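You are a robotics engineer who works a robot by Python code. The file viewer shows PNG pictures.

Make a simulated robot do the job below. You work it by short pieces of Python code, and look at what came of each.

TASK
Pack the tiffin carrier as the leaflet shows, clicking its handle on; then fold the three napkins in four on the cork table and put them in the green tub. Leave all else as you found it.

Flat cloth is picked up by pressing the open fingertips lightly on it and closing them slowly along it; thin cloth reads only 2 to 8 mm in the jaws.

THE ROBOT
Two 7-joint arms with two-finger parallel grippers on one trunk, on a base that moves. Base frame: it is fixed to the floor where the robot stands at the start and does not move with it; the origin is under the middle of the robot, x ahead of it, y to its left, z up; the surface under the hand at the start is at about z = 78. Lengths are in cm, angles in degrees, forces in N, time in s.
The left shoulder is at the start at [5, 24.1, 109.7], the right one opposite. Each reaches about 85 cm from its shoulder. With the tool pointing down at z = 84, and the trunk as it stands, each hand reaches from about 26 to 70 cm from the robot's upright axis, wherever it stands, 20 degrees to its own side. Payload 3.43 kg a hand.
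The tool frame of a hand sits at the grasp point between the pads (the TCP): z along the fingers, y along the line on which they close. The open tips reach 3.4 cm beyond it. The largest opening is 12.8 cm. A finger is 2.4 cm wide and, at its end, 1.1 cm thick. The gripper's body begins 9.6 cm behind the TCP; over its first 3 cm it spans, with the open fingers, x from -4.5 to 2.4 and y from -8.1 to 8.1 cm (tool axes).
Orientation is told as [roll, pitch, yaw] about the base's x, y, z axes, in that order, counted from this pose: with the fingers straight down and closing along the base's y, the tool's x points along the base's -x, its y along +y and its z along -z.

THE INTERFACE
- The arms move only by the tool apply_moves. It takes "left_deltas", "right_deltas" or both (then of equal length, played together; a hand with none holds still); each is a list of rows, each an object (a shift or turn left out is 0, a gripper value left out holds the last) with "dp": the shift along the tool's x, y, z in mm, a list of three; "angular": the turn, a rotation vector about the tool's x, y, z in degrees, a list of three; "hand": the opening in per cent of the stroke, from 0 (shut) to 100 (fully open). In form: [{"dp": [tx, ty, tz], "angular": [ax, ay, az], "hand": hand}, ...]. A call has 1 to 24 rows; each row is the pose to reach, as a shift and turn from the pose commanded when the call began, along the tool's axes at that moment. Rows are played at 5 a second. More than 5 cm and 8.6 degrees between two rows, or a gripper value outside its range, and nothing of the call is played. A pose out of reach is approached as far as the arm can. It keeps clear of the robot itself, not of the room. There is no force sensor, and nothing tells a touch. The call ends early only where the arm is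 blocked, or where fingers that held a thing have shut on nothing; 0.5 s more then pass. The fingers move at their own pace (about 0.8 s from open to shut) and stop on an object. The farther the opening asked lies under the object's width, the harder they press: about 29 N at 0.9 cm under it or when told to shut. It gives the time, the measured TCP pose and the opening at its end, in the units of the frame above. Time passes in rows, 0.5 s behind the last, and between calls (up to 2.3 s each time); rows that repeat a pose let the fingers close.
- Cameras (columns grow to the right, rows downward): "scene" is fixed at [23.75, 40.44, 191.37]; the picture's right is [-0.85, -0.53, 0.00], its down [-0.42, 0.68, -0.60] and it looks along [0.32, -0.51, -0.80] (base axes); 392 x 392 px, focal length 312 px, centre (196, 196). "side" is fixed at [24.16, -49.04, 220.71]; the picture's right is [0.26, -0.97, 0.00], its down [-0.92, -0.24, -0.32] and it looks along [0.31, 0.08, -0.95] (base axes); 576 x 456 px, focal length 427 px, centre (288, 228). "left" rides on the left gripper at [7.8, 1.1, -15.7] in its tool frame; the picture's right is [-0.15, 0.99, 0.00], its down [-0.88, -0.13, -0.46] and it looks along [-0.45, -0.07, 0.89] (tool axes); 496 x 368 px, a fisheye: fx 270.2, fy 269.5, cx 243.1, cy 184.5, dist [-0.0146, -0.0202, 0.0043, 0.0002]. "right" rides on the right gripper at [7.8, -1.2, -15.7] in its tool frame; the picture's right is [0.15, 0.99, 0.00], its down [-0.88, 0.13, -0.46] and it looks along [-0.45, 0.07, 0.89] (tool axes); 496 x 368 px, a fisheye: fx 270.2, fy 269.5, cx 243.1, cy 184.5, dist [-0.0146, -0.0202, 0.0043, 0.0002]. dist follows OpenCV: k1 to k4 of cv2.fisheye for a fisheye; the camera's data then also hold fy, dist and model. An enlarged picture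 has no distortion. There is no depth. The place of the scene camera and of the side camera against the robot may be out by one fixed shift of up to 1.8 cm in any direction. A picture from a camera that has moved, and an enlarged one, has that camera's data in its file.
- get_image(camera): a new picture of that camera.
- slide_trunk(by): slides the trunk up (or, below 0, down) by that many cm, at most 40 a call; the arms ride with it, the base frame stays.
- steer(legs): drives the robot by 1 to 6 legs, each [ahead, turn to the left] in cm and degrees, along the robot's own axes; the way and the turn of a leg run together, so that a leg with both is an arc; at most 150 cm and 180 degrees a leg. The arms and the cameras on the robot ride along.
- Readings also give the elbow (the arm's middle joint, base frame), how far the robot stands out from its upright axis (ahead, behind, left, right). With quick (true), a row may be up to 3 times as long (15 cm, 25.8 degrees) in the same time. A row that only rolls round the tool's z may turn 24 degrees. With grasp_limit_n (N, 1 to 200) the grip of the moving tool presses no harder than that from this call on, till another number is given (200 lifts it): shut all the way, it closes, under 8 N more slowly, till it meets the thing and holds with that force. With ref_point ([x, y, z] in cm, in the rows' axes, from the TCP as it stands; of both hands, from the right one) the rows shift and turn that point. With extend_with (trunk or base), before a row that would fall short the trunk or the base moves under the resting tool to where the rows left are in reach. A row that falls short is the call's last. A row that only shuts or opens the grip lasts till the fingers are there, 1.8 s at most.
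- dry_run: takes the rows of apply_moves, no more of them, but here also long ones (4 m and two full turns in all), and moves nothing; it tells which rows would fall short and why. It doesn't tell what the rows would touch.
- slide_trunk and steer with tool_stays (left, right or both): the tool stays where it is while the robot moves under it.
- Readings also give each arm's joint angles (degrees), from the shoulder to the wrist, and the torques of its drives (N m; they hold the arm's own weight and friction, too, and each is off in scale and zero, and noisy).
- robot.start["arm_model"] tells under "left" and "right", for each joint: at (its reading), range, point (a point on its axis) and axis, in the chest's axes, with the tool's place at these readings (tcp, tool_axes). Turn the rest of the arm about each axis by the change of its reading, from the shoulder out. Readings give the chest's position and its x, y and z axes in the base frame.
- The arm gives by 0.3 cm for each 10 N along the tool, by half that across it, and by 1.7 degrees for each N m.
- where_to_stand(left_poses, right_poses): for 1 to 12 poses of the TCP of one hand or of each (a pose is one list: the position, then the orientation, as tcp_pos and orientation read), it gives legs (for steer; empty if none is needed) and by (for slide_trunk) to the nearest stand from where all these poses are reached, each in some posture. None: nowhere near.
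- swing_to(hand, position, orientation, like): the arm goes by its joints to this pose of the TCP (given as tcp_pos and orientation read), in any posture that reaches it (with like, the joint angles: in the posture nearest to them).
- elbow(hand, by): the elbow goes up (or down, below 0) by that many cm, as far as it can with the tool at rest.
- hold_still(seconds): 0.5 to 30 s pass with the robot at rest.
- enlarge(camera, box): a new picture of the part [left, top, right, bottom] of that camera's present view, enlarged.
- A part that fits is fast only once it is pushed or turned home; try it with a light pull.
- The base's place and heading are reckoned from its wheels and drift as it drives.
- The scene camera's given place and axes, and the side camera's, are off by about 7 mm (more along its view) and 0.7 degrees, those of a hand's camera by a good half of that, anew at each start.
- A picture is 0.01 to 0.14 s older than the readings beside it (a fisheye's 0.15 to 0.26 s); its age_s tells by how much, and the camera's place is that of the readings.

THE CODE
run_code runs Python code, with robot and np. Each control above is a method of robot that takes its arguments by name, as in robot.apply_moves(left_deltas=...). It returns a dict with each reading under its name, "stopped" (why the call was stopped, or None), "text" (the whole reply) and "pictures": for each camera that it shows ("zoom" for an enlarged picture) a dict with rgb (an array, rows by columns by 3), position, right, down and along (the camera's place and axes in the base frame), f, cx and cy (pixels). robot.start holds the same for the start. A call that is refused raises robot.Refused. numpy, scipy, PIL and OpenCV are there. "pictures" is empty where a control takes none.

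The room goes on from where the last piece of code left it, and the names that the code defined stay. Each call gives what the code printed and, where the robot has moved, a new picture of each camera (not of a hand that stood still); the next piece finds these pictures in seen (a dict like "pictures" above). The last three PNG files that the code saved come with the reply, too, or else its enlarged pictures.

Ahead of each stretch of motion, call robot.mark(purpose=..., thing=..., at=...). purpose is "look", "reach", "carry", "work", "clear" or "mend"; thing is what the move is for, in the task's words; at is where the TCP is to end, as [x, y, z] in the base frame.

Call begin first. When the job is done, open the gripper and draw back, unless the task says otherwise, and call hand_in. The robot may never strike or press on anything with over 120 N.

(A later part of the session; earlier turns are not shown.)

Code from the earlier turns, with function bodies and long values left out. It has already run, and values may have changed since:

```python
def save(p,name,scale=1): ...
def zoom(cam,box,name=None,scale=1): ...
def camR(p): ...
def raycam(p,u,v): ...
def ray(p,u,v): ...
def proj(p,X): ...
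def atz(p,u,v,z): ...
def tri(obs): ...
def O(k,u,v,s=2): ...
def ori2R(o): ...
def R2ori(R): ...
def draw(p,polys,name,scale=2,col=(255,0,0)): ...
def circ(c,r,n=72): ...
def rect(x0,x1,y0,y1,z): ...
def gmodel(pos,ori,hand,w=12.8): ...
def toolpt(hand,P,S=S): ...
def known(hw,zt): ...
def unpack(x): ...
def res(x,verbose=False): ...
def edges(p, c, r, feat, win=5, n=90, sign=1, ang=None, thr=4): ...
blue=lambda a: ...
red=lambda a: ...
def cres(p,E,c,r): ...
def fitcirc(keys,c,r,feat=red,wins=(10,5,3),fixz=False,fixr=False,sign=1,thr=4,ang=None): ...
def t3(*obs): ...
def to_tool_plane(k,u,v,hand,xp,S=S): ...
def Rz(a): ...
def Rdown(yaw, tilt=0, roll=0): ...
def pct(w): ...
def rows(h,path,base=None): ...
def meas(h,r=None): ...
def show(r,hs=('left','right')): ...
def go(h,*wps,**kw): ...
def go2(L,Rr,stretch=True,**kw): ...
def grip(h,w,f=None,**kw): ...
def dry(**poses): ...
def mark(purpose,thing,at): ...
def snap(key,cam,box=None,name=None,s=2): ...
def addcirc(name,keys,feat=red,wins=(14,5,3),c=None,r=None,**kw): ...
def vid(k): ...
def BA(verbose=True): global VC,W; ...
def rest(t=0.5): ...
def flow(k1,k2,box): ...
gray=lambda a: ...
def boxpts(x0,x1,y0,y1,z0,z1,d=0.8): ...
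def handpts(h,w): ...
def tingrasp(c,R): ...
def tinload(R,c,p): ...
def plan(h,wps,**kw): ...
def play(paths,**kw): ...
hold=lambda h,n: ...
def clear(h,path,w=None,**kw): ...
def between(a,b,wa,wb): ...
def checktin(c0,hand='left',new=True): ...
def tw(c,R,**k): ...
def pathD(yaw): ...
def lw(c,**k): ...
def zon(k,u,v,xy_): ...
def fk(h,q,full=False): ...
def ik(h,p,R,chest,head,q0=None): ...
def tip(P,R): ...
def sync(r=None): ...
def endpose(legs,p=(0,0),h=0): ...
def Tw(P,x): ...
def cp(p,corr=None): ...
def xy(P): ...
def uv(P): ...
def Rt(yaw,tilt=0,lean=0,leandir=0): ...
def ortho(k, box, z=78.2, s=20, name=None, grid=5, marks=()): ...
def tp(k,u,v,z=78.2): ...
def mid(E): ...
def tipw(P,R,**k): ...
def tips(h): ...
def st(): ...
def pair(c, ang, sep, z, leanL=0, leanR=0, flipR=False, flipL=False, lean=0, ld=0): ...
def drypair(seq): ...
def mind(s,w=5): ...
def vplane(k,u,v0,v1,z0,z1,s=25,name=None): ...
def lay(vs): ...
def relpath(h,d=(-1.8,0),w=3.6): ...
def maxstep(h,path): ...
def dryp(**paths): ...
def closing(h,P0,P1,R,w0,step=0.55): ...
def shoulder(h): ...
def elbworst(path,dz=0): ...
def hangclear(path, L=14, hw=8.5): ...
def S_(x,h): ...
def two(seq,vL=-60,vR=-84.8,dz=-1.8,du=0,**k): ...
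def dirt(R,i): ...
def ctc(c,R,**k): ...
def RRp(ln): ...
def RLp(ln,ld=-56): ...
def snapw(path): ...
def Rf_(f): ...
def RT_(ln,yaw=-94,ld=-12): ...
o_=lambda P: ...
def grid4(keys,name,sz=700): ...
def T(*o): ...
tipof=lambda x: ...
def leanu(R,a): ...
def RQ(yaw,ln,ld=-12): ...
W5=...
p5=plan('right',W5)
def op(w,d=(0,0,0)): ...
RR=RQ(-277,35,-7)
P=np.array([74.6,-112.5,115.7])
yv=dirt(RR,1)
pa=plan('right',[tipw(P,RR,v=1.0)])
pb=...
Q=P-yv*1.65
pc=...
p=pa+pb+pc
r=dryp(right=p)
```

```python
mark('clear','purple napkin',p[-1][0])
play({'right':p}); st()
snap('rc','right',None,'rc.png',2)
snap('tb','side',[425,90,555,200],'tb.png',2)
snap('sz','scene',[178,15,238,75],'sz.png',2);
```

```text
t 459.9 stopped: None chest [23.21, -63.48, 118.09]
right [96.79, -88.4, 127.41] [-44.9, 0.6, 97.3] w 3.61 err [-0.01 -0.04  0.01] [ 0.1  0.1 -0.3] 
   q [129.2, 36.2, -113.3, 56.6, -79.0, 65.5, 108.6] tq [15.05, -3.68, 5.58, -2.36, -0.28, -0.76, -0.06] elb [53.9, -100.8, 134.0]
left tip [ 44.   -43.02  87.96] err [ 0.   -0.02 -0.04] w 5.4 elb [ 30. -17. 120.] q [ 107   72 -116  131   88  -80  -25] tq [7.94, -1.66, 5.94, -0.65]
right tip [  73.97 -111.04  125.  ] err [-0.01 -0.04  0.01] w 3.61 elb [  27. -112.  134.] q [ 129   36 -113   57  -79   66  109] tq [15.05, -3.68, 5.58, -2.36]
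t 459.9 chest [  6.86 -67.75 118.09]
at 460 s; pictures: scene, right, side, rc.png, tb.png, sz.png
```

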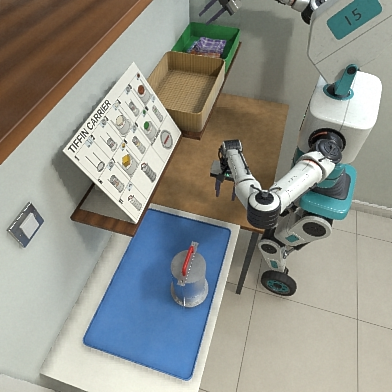

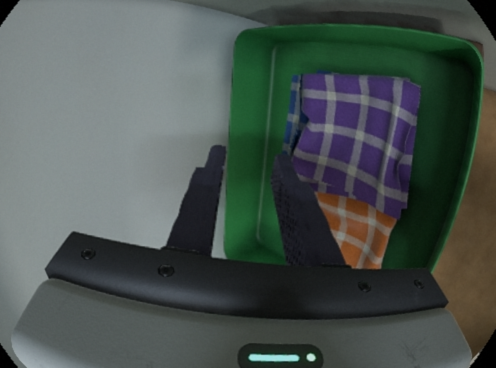

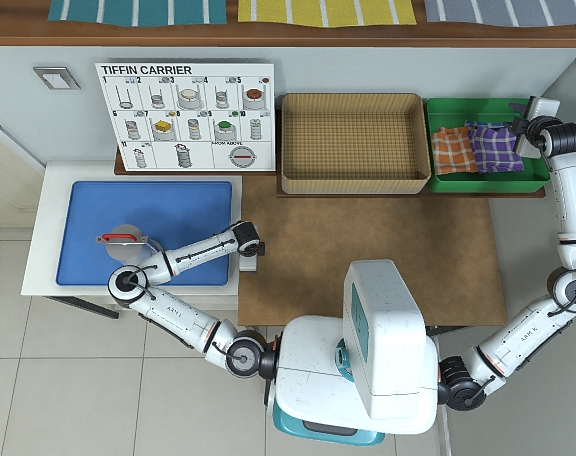

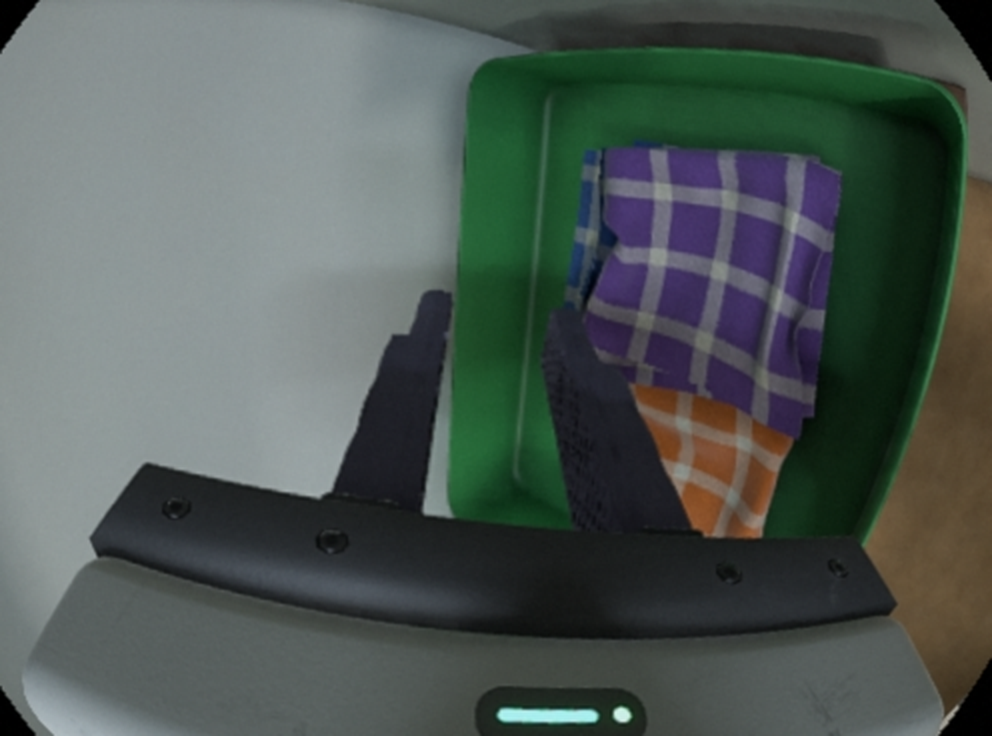

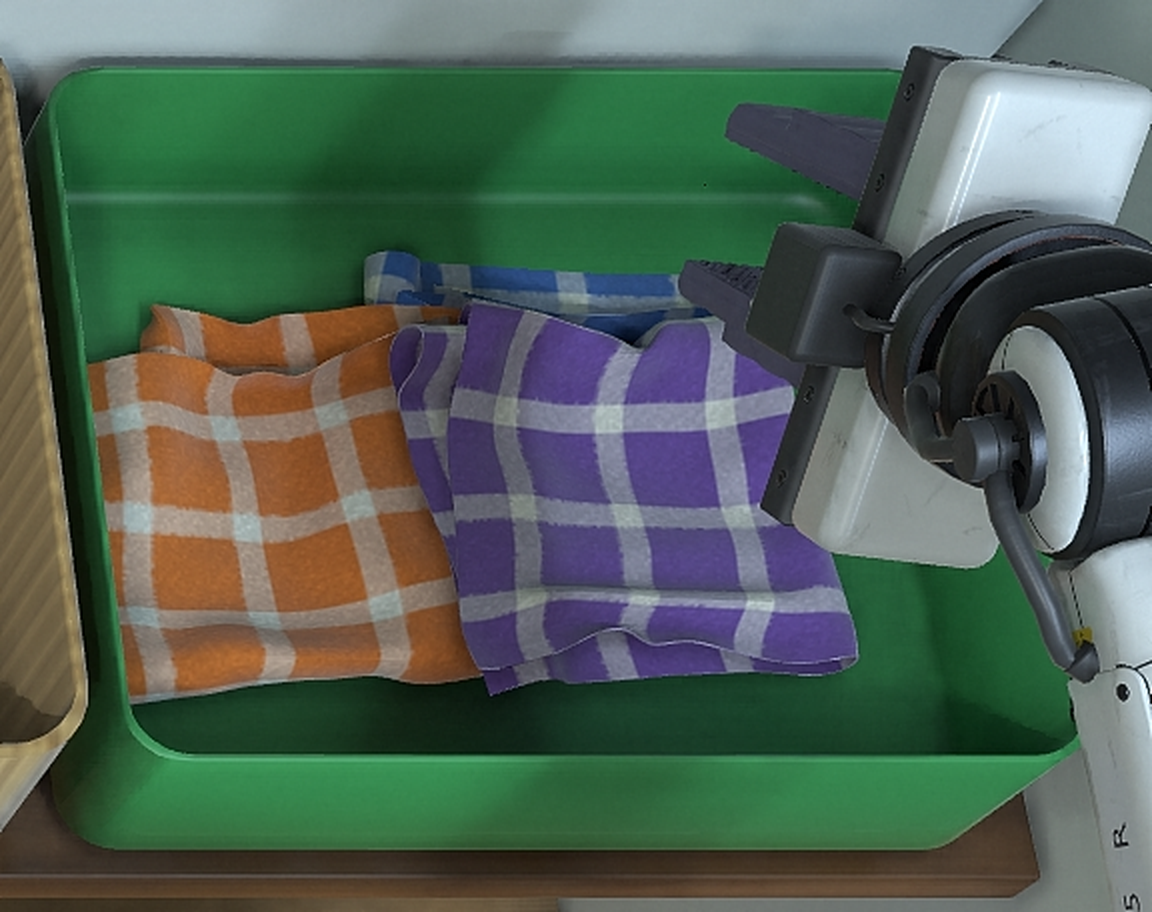

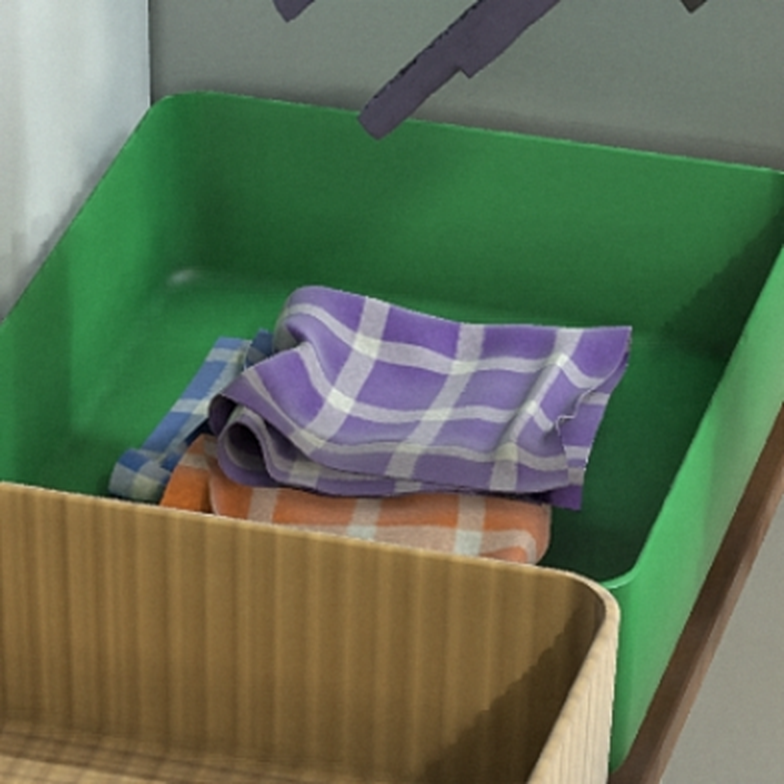

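```python
print('far left top',T(('tb',468,305),('sz',210,402)))
print('near right',T(('tb',857,660),('sz',630,326)),T(('rc',840,172),('sz',630,326)))
print('near left',T(('tb',490,695),('sz',581,508)),T(('rc',797,437),('sz',581,508)))
print('far right',T(('rc',606,150),('sz',305,288)))
print('x',T(('tb',608,415),('sz',365,348)),T(('tb',507,410),('sz',338,405)))
snap('c1','scene',[160,230,220,315],'c1.png',2)
snap('c2','side',[80,205,190,295],'c2.png',2)
snap('c3','side',[90,55,290,180],'c3.png',2);
```

```text
far left top (array([  77.3, -107.6,  113.6]), array([0.15, 0.15]))
near right (array([  64.1, -119. ,  112.8]), array([0.12, 0.12])) (array([  64.4, -119.4,  112.7]), array([0.07, 0.07]))
near left (array([  63. , -106.9,  112.2]), array([0.04, 0.04])) (array([  63.4, -106.1,  112.7]), array([0.49, 0.49]))
far right (array([  77.3, -118.7,  112.9]), array([0.31, 0.31]))
x (array([  72.4, -111.2,  114.5]), array([0.14, 0.14])) (array([  72.7, -108.1,  114.1]), array([0.04, 0.04]))
at 460 s; pictures: c1.png, c2.png, c3.png
```

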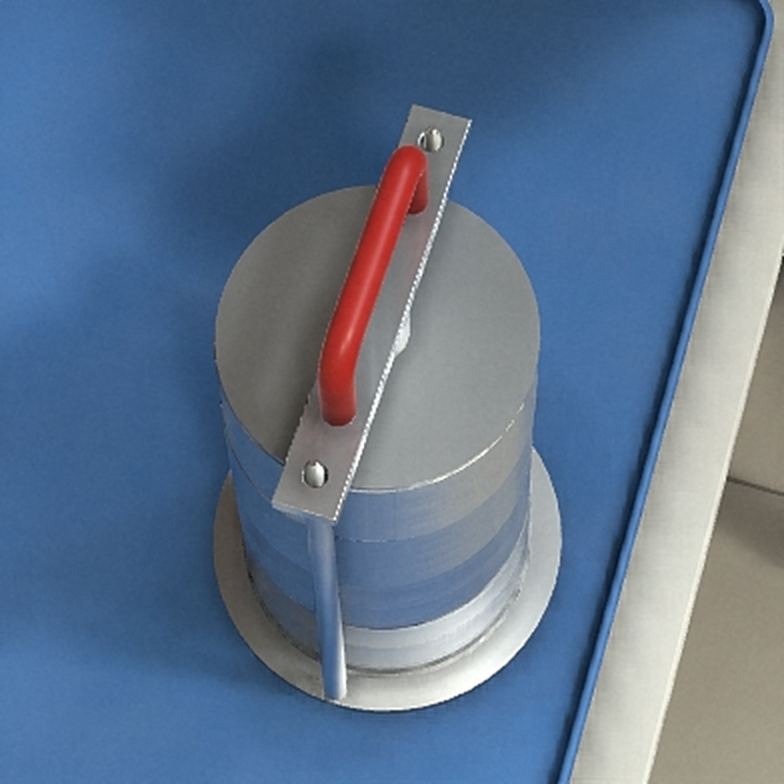

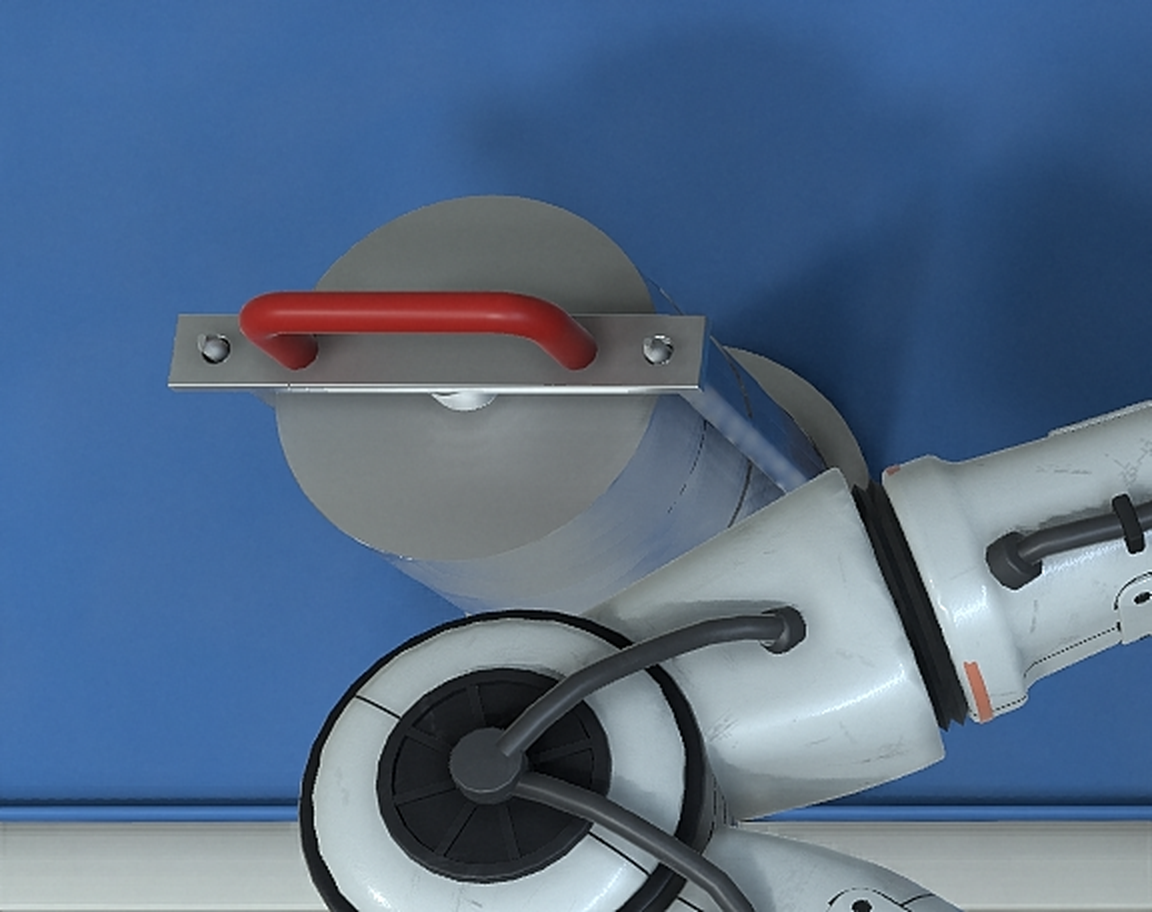

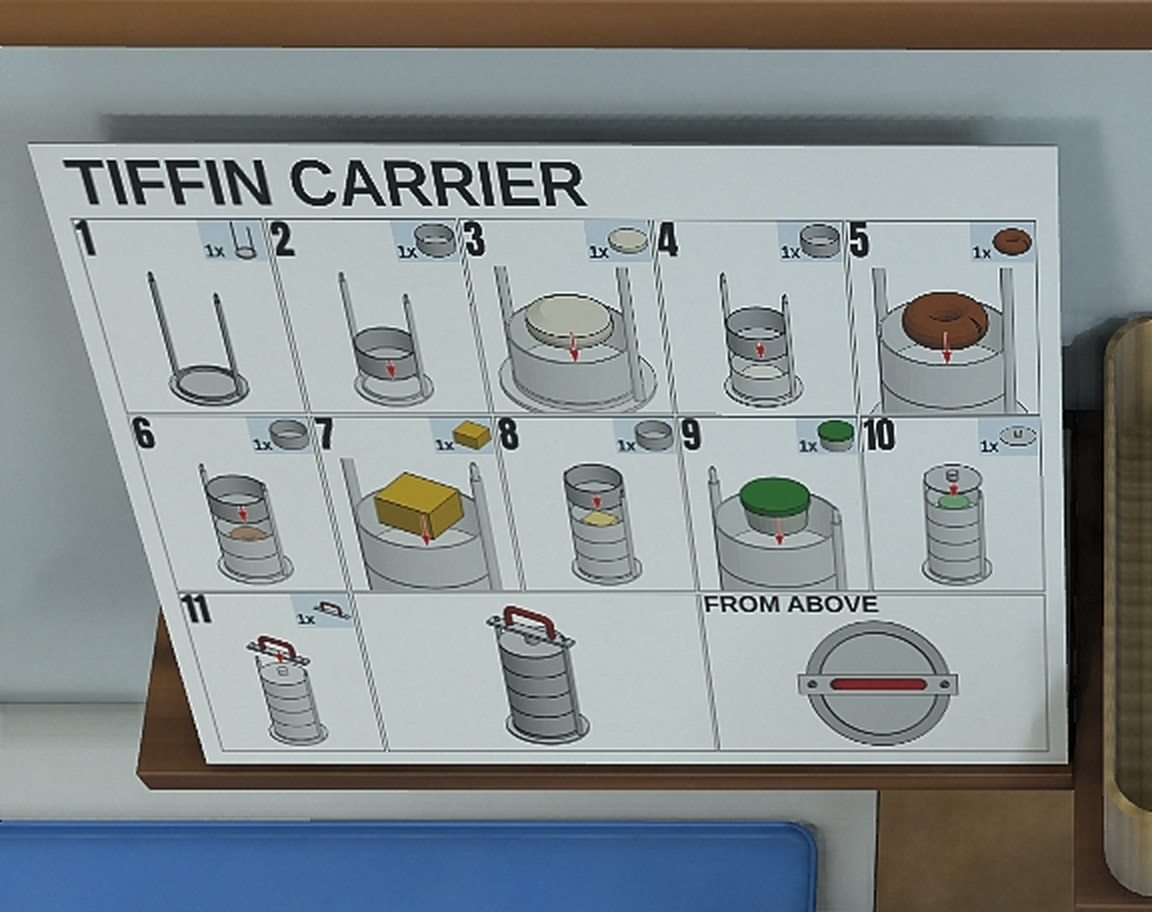

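```python
p=plan('right',[tipw([64,-107,126.5],RQ(-274,42,-9),v=3.2,w=5),tipw([50,-98,124],RQ(-262,34,-10),v=3.4,w=6)])
clear('right',p); elbworst(p); r=dryp(right=p); assert 'every' in r['text']
mark('clear','green tub',p[-1][0])
play({'right':p}); st()
snap('tb','side',[415,85,560,205],'tb.png',2)
snap('sz','scene',[168,15,246,80],'sz.png',2);
```

```text
right 10 {'basket': (9.1, 9), 'wallR': (7.2, 0), 'back': (10.2, 0), 'tubF': (5.8, 4), 'tubL': (10.0, 8)}
reach/elbow worst v [(55, -114), (52, -115), (50, -116), (48, -116), (46, -117), (44, -117), (42, -118), (41, -118), (39, -118), (39, -118)]
every row is in reach
t 462.3 stopped: None chest [23.22, -63.48, 118.14]
right [70.77, -81.84, 126.82] [-32.7, 9.8, 110.0] w 5.85 err [ 0.01 -0.02  0.  ] [0.1 0.  0.1] 
   q [152.2, 51.0, -109.5, 108.7, -73.3, 88.3, 128.3] tq [7.96, -4.27, 4.83, -4.06, -0.51, -0.29, -0.03] elb [44.4, -108.1, 136.4]
left tip [ 44.01 -43.02  87.96] err [ 0.01 -0.02 -0.04] w 5.4 elb [ 30. -17. 121.] q [ 107   72 -116  131   88  -79  -25] tq [7.69, -1.06, 6.14, -0.79]
right tip [ 50.   -98.01 124.  ] err [ 0.01 -0.02  0.  ] w 5.85 elb [  16. -116.  136.] q [ 152   51 -110  109  -73   88  128] tq [7.96, -4.27, 4.83, -4.06]
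t 462.3 chest [  6.87 -67.75 118.14]
at 462 s; pictures: scene, right, side, tb.png, sz.png
```

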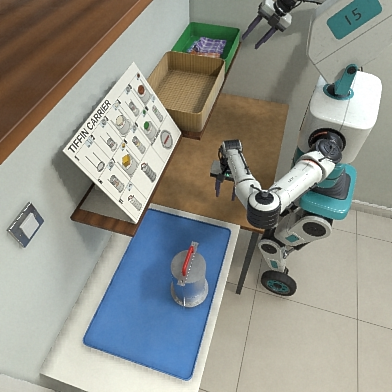

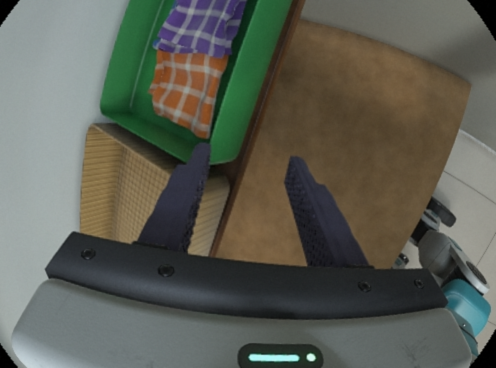

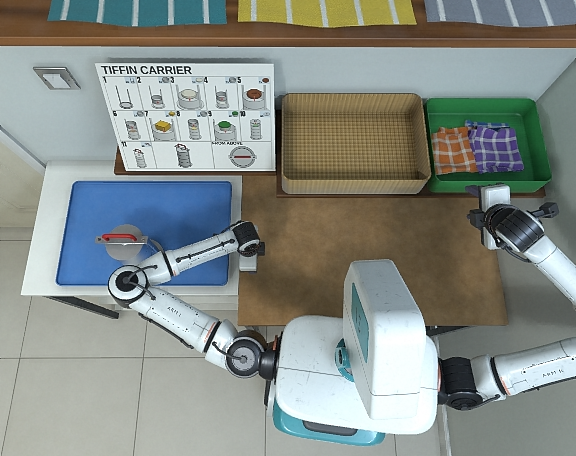

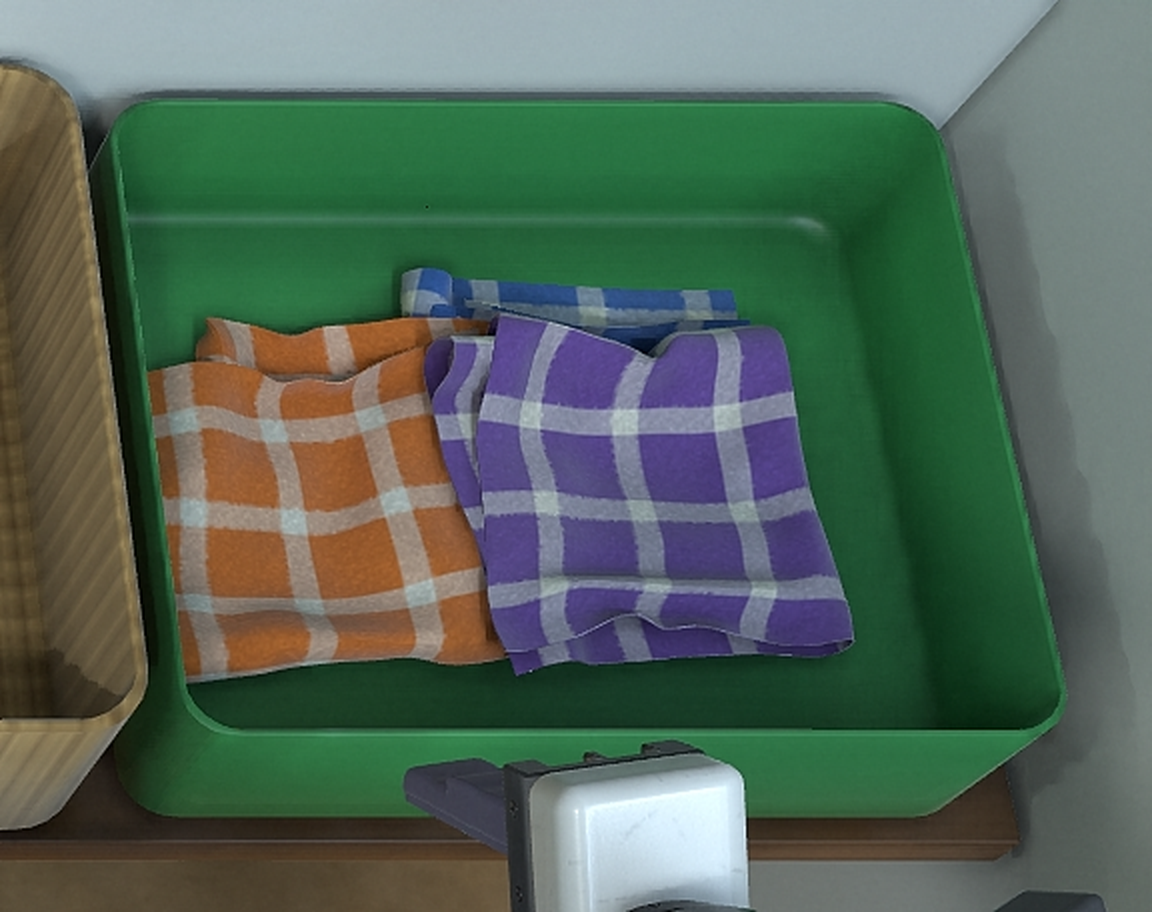

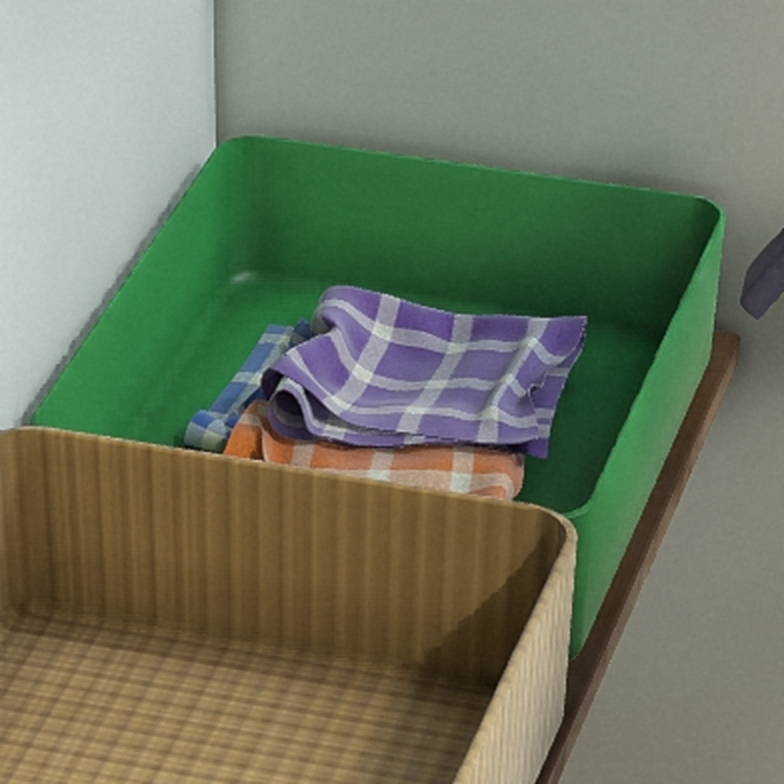

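Request:
hand_in()

```text
Handed in.
```

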